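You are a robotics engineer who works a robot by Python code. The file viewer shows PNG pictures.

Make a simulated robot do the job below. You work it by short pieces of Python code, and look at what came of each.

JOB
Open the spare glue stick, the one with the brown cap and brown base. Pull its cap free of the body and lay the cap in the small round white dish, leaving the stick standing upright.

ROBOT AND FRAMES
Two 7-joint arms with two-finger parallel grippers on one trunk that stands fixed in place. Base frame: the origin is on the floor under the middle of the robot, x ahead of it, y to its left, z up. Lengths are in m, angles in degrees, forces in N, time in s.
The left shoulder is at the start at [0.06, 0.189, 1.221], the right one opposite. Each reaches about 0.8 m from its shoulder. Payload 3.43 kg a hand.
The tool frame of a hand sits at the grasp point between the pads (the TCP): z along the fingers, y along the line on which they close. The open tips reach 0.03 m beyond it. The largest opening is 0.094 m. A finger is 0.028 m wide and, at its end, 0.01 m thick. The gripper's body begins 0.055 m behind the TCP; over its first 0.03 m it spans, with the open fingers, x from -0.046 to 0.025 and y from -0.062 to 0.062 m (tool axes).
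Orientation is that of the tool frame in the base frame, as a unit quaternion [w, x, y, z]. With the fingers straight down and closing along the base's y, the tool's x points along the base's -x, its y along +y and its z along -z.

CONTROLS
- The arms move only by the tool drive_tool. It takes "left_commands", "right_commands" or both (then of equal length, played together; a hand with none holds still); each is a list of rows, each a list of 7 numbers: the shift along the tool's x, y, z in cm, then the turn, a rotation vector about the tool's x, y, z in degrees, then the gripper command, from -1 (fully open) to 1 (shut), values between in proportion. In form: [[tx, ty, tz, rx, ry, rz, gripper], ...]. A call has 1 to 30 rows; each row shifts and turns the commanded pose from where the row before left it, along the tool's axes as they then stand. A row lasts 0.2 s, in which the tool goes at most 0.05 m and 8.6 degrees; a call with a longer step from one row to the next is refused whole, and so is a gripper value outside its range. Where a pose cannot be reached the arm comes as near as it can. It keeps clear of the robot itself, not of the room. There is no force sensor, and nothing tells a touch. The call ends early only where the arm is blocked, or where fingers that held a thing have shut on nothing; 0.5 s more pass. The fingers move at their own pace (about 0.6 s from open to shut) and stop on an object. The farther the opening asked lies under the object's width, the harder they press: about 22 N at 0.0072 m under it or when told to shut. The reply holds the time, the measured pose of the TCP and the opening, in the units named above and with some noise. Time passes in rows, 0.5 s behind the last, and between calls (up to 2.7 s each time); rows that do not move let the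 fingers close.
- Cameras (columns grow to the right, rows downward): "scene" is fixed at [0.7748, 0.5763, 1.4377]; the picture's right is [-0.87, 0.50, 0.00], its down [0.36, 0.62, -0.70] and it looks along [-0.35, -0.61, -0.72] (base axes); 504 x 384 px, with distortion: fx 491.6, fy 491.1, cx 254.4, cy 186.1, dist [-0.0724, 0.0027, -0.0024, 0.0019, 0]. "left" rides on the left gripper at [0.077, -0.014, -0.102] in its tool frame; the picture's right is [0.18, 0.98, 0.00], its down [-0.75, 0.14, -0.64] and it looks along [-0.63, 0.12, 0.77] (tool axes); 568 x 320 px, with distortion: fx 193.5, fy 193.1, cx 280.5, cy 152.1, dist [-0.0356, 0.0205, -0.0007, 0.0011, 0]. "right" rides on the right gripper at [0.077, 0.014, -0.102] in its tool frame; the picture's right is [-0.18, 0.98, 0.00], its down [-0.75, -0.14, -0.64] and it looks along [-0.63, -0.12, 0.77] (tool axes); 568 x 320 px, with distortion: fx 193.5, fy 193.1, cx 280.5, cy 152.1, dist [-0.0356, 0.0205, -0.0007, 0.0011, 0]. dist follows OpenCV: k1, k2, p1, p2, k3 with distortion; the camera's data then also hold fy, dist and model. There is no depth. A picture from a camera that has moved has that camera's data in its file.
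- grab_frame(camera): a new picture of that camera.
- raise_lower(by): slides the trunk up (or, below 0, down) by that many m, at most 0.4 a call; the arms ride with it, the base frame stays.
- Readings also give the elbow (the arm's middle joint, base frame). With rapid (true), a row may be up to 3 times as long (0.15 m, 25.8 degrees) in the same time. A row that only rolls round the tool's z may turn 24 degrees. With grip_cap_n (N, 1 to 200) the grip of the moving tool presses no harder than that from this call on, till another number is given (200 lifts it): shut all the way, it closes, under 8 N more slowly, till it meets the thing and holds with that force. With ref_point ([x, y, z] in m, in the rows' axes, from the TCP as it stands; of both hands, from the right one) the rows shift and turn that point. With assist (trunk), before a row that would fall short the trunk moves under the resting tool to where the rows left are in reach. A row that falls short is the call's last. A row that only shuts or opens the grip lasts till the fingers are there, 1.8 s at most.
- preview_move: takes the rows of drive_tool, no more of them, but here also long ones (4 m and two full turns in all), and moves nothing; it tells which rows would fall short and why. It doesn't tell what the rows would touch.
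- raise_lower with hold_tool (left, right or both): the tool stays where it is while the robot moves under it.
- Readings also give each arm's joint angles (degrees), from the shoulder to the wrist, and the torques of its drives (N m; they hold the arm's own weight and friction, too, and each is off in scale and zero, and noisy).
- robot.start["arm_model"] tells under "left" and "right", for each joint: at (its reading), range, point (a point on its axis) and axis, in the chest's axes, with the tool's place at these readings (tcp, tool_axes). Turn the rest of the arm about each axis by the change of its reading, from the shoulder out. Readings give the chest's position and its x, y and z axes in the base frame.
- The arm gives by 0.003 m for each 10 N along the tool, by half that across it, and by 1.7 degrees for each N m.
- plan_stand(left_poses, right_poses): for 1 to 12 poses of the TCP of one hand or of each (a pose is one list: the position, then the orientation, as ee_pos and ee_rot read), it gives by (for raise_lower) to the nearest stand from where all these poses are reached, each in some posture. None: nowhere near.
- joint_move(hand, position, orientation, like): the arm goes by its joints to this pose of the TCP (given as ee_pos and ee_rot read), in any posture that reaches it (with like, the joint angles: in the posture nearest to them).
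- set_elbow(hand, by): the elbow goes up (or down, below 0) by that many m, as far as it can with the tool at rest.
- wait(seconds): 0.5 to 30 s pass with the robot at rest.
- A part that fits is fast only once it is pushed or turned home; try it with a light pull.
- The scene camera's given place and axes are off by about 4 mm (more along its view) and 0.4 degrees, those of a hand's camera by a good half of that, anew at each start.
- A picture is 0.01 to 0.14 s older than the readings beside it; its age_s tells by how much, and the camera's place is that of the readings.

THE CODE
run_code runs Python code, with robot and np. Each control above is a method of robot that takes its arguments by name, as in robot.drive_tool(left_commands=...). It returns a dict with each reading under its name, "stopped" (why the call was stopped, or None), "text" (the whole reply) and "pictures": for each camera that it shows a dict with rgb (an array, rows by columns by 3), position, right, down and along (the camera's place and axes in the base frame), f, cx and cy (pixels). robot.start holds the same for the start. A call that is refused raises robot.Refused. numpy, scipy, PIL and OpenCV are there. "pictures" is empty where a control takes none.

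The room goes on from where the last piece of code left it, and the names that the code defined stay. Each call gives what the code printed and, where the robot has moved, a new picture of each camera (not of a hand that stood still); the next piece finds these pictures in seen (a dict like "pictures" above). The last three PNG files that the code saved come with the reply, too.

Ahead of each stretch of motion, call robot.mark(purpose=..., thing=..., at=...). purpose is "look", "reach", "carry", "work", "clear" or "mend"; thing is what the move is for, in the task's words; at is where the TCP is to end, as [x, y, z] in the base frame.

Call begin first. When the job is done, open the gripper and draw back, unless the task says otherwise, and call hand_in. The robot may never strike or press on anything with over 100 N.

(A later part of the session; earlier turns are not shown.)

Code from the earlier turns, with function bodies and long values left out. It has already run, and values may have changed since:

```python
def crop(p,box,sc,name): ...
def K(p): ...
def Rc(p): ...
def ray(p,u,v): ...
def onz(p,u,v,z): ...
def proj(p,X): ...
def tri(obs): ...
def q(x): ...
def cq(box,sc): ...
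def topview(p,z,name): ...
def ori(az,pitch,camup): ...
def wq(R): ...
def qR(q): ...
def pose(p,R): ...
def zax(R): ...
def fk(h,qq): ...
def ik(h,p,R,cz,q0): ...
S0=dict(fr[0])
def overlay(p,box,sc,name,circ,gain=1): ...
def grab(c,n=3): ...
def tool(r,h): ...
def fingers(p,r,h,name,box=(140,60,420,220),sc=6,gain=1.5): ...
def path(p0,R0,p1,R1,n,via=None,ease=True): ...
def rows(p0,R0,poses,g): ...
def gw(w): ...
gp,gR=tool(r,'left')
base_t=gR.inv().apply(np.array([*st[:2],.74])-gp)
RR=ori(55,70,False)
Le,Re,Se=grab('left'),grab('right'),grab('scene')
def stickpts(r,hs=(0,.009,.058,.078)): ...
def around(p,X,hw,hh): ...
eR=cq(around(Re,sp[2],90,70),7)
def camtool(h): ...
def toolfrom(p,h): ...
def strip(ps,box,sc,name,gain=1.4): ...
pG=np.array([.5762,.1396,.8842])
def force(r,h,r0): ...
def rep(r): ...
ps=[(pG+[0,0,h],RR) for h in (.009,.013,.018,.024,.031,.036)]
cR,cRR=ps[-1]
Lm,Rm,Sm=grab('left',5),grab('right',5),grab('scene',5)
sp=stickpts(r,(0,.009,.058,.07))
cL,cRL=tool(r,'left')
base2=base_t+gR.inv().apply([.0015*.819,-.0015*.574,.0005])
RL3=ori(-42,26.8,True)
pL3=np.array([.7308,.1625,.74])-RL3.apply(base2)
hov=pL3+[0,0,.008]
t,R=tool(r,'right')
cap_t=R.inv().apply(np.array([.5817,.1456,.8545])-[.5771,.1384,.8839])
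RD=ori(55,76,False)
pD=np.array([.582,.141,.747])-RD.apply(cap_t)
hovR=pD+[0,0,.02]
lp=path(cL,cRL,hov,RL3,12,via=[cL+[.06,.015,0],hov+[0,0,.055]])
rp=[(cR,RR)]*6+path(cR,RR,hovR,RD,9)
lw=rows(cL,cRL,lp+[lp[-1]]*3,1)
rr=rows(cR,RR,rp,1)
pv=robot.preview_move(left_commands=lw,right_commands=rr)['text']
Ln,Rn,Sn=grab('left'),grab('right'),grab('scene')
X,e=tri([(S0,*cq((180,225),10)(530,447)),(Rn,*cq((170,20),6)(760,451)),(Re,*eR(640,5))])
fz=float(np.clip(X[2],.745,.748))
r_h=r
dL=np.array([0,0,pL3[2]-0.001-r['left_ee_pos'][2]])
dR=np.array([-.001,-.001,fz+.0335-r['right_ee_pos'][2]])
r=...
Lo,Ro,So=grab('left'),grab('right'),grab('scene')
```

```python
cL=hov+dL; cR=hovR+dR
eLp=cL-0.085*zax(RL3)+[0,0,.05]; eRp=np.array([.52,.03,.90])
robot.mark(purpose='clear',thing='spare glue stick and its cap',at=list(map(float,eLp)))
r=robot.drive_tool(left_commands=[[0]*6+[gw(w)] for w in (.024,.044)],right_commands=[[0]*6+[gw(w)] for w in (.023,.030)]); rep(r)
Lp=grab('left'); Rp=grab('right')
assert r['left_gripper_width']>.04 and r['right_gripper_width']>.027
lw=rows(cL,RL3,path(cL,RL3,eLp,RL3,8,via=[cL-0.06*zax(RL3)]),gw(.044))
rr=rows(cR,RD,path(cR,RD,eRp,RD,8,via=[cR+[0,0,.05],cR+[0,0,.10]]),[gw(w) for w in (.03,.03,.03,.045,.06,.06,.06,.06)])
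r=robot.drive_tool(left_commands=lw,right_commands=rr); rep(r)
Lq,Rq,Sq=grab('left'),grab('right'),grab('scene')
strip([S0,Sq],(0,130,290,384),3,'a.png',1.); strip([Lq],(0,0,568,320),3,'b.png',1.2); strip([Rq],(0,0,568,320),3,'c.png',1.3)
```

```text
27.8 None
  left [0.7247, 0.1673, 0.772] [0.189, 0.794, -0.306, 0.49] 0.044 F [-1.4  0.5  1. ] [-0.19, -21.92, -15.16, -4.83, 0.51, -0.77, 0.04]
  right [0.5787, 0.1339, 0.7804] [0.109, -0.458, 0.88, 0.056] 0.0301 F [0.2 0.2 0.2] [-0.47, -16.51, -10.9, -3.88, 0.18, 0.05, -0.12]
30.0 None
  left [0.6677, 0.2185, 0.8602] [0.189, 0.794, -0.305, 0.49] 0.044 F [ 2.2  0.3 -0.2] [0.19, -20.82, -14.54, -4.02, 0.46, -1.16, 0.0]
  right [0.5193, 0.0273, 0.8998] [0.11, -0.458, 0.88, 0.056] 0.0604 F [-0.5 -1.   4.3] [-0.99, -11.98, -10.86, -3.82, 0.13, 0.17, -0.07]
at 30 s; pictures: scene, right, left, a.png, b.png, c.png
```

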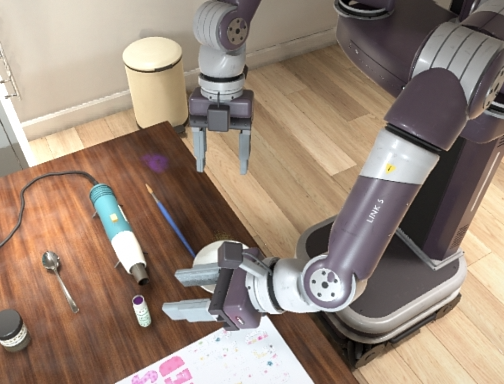

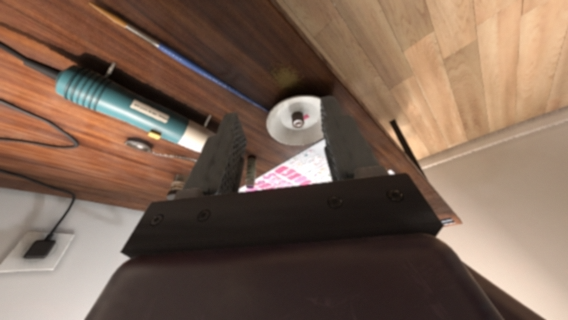

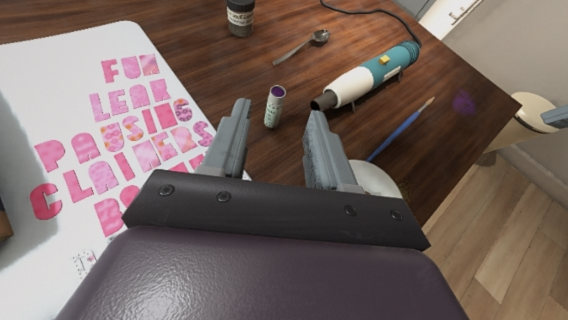

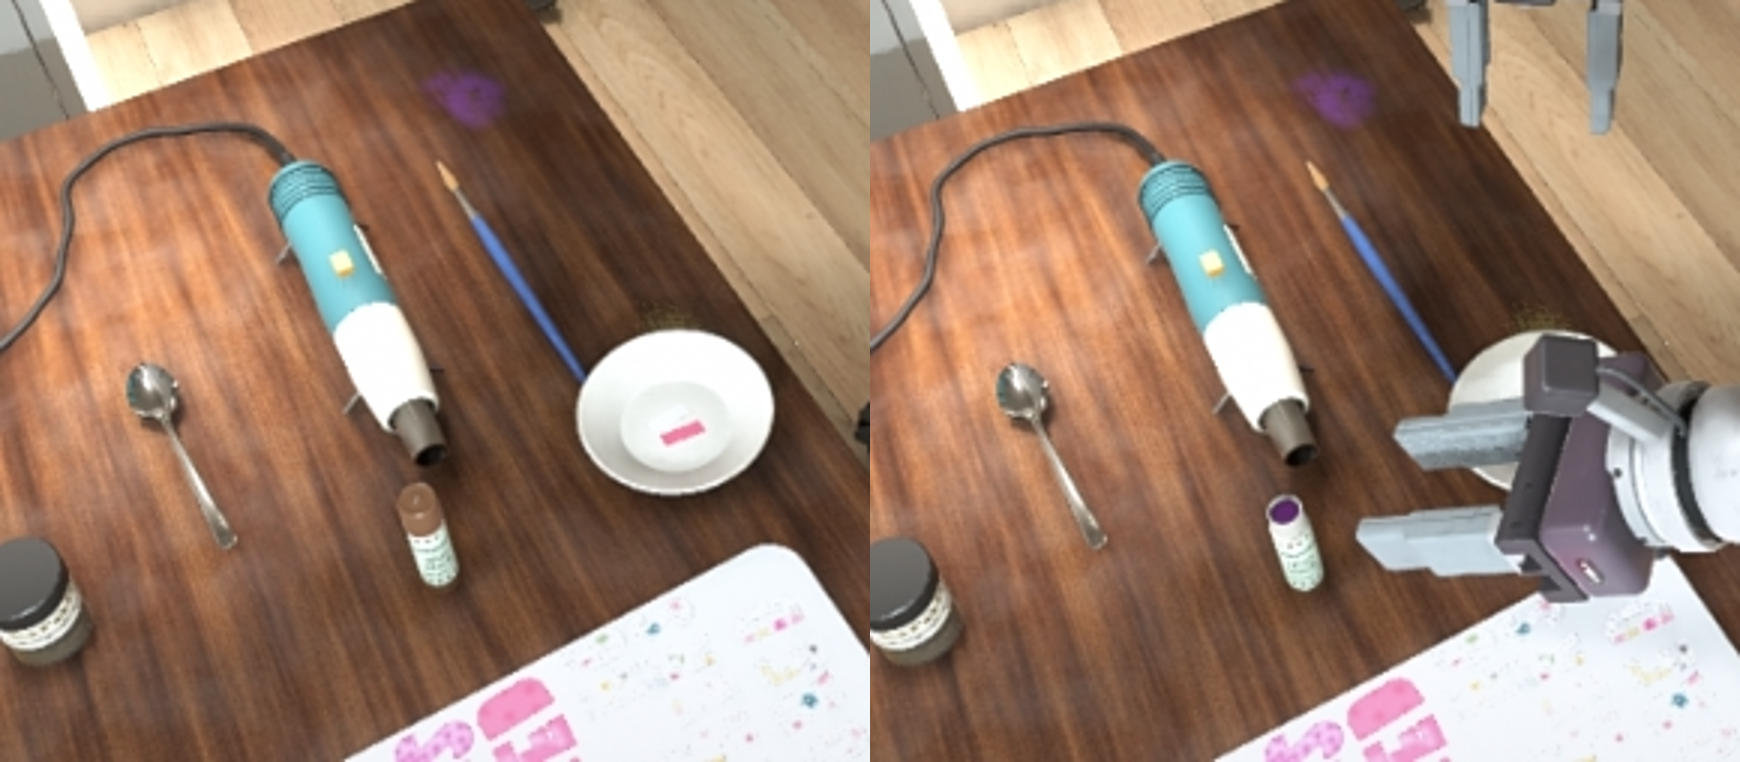

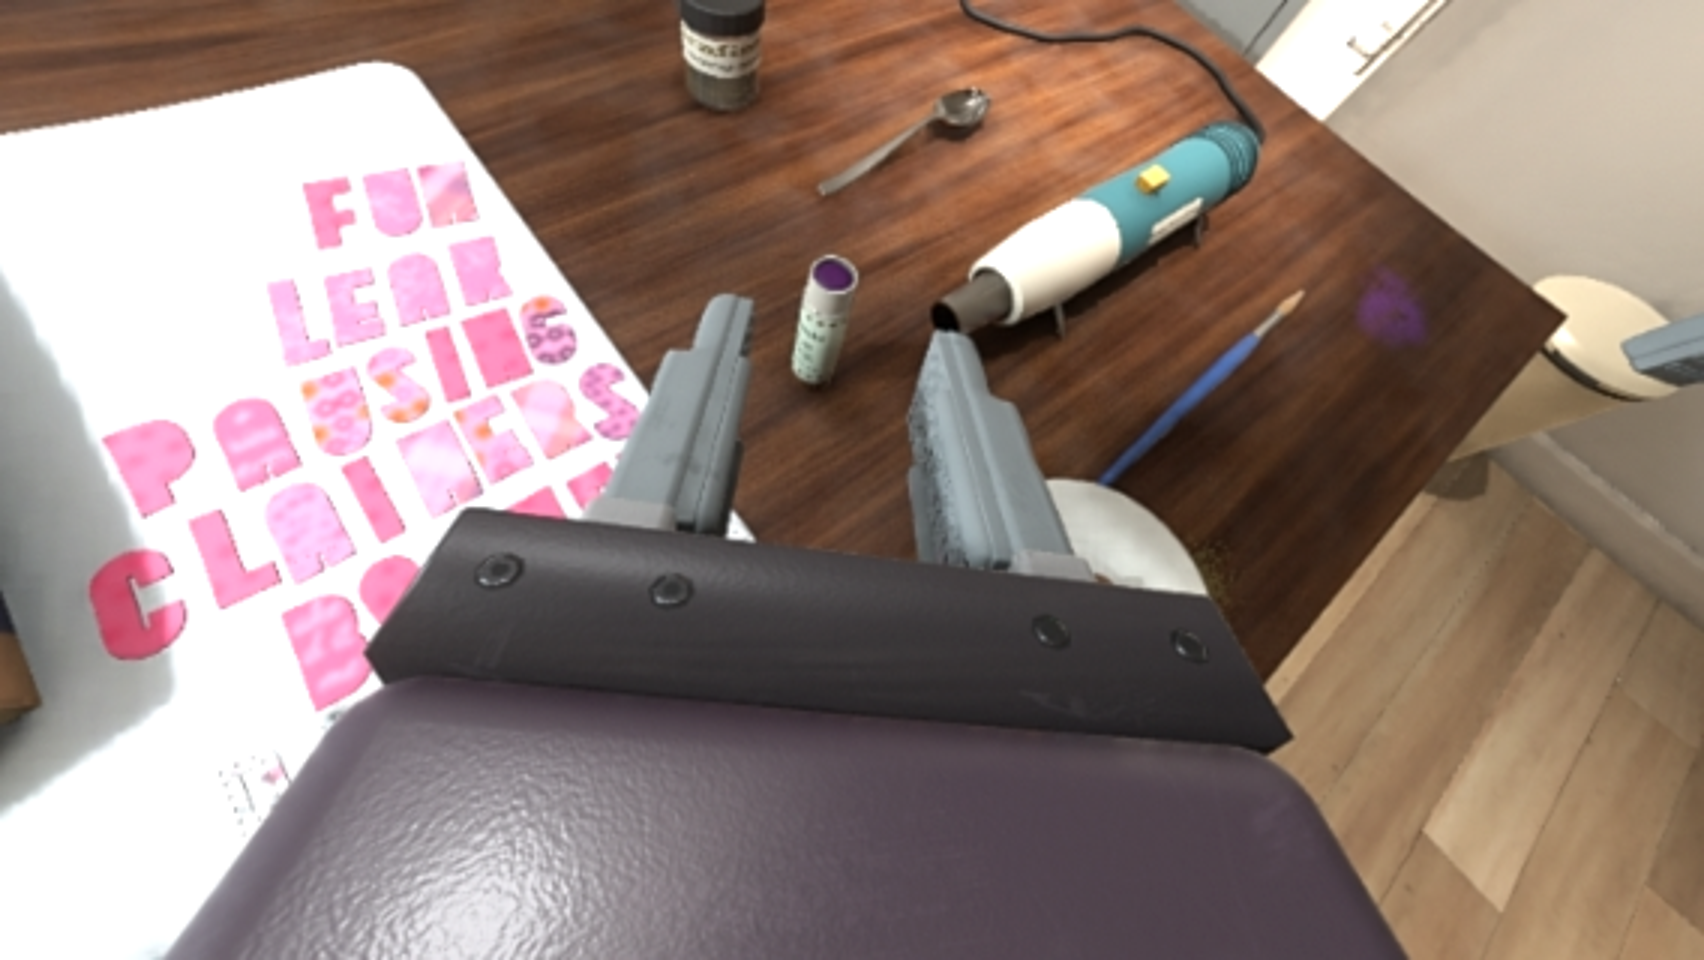

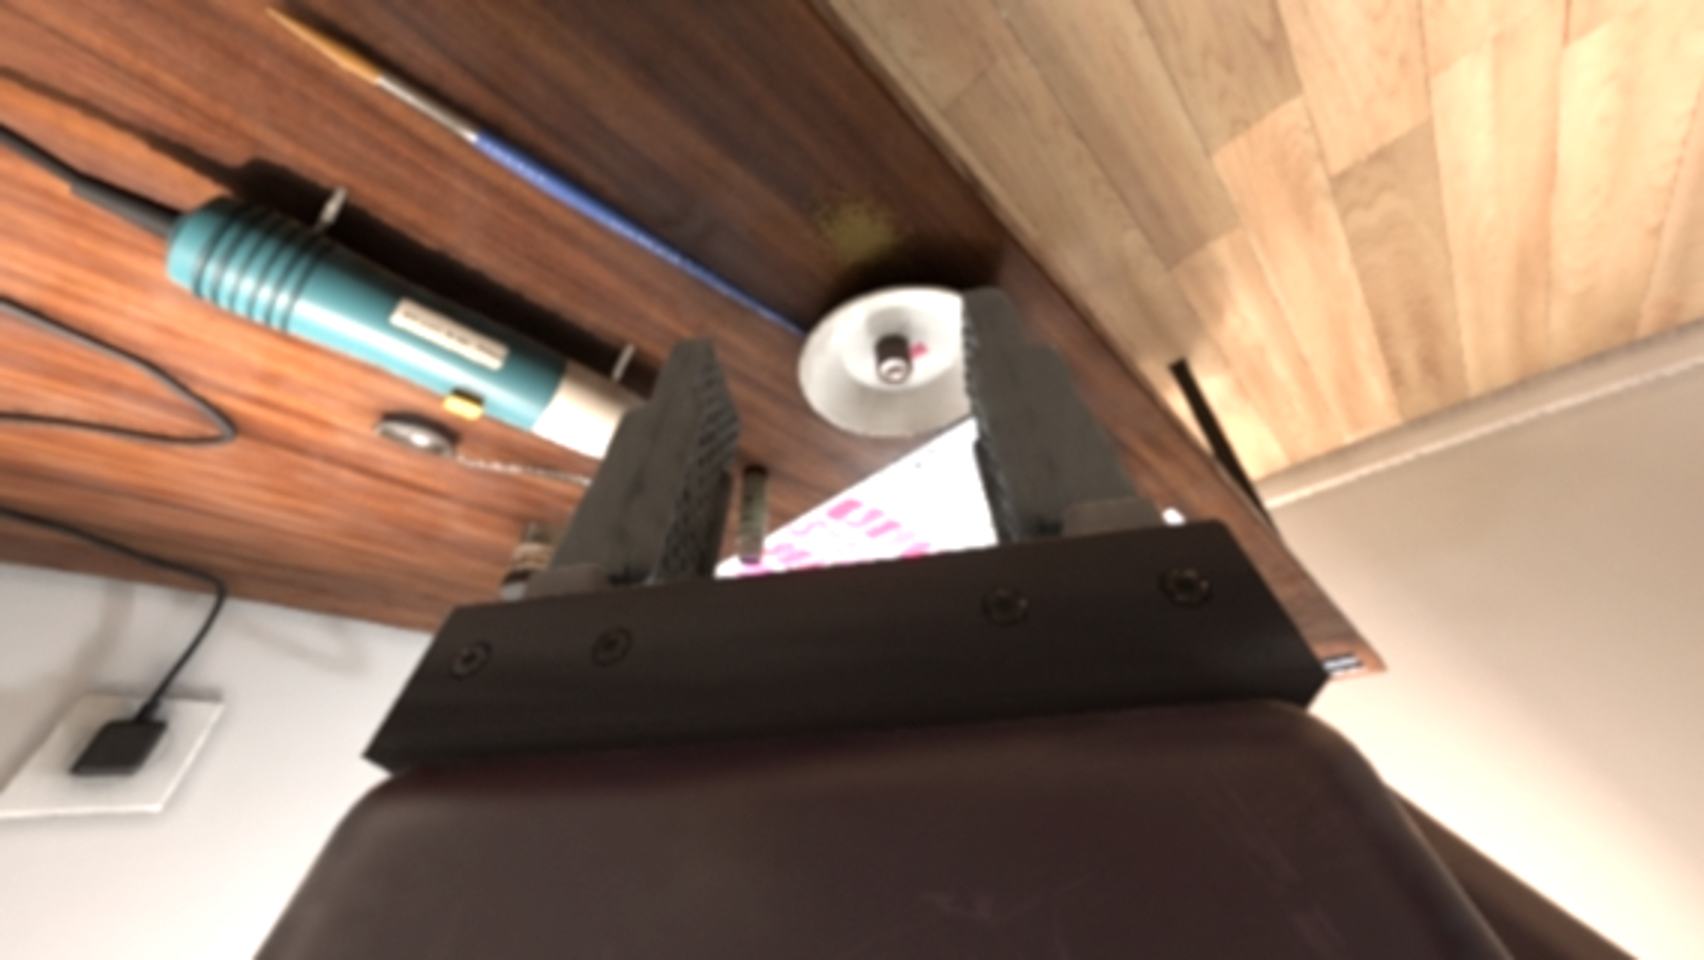

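Request:
hand_in()

```text
Handed in.
```

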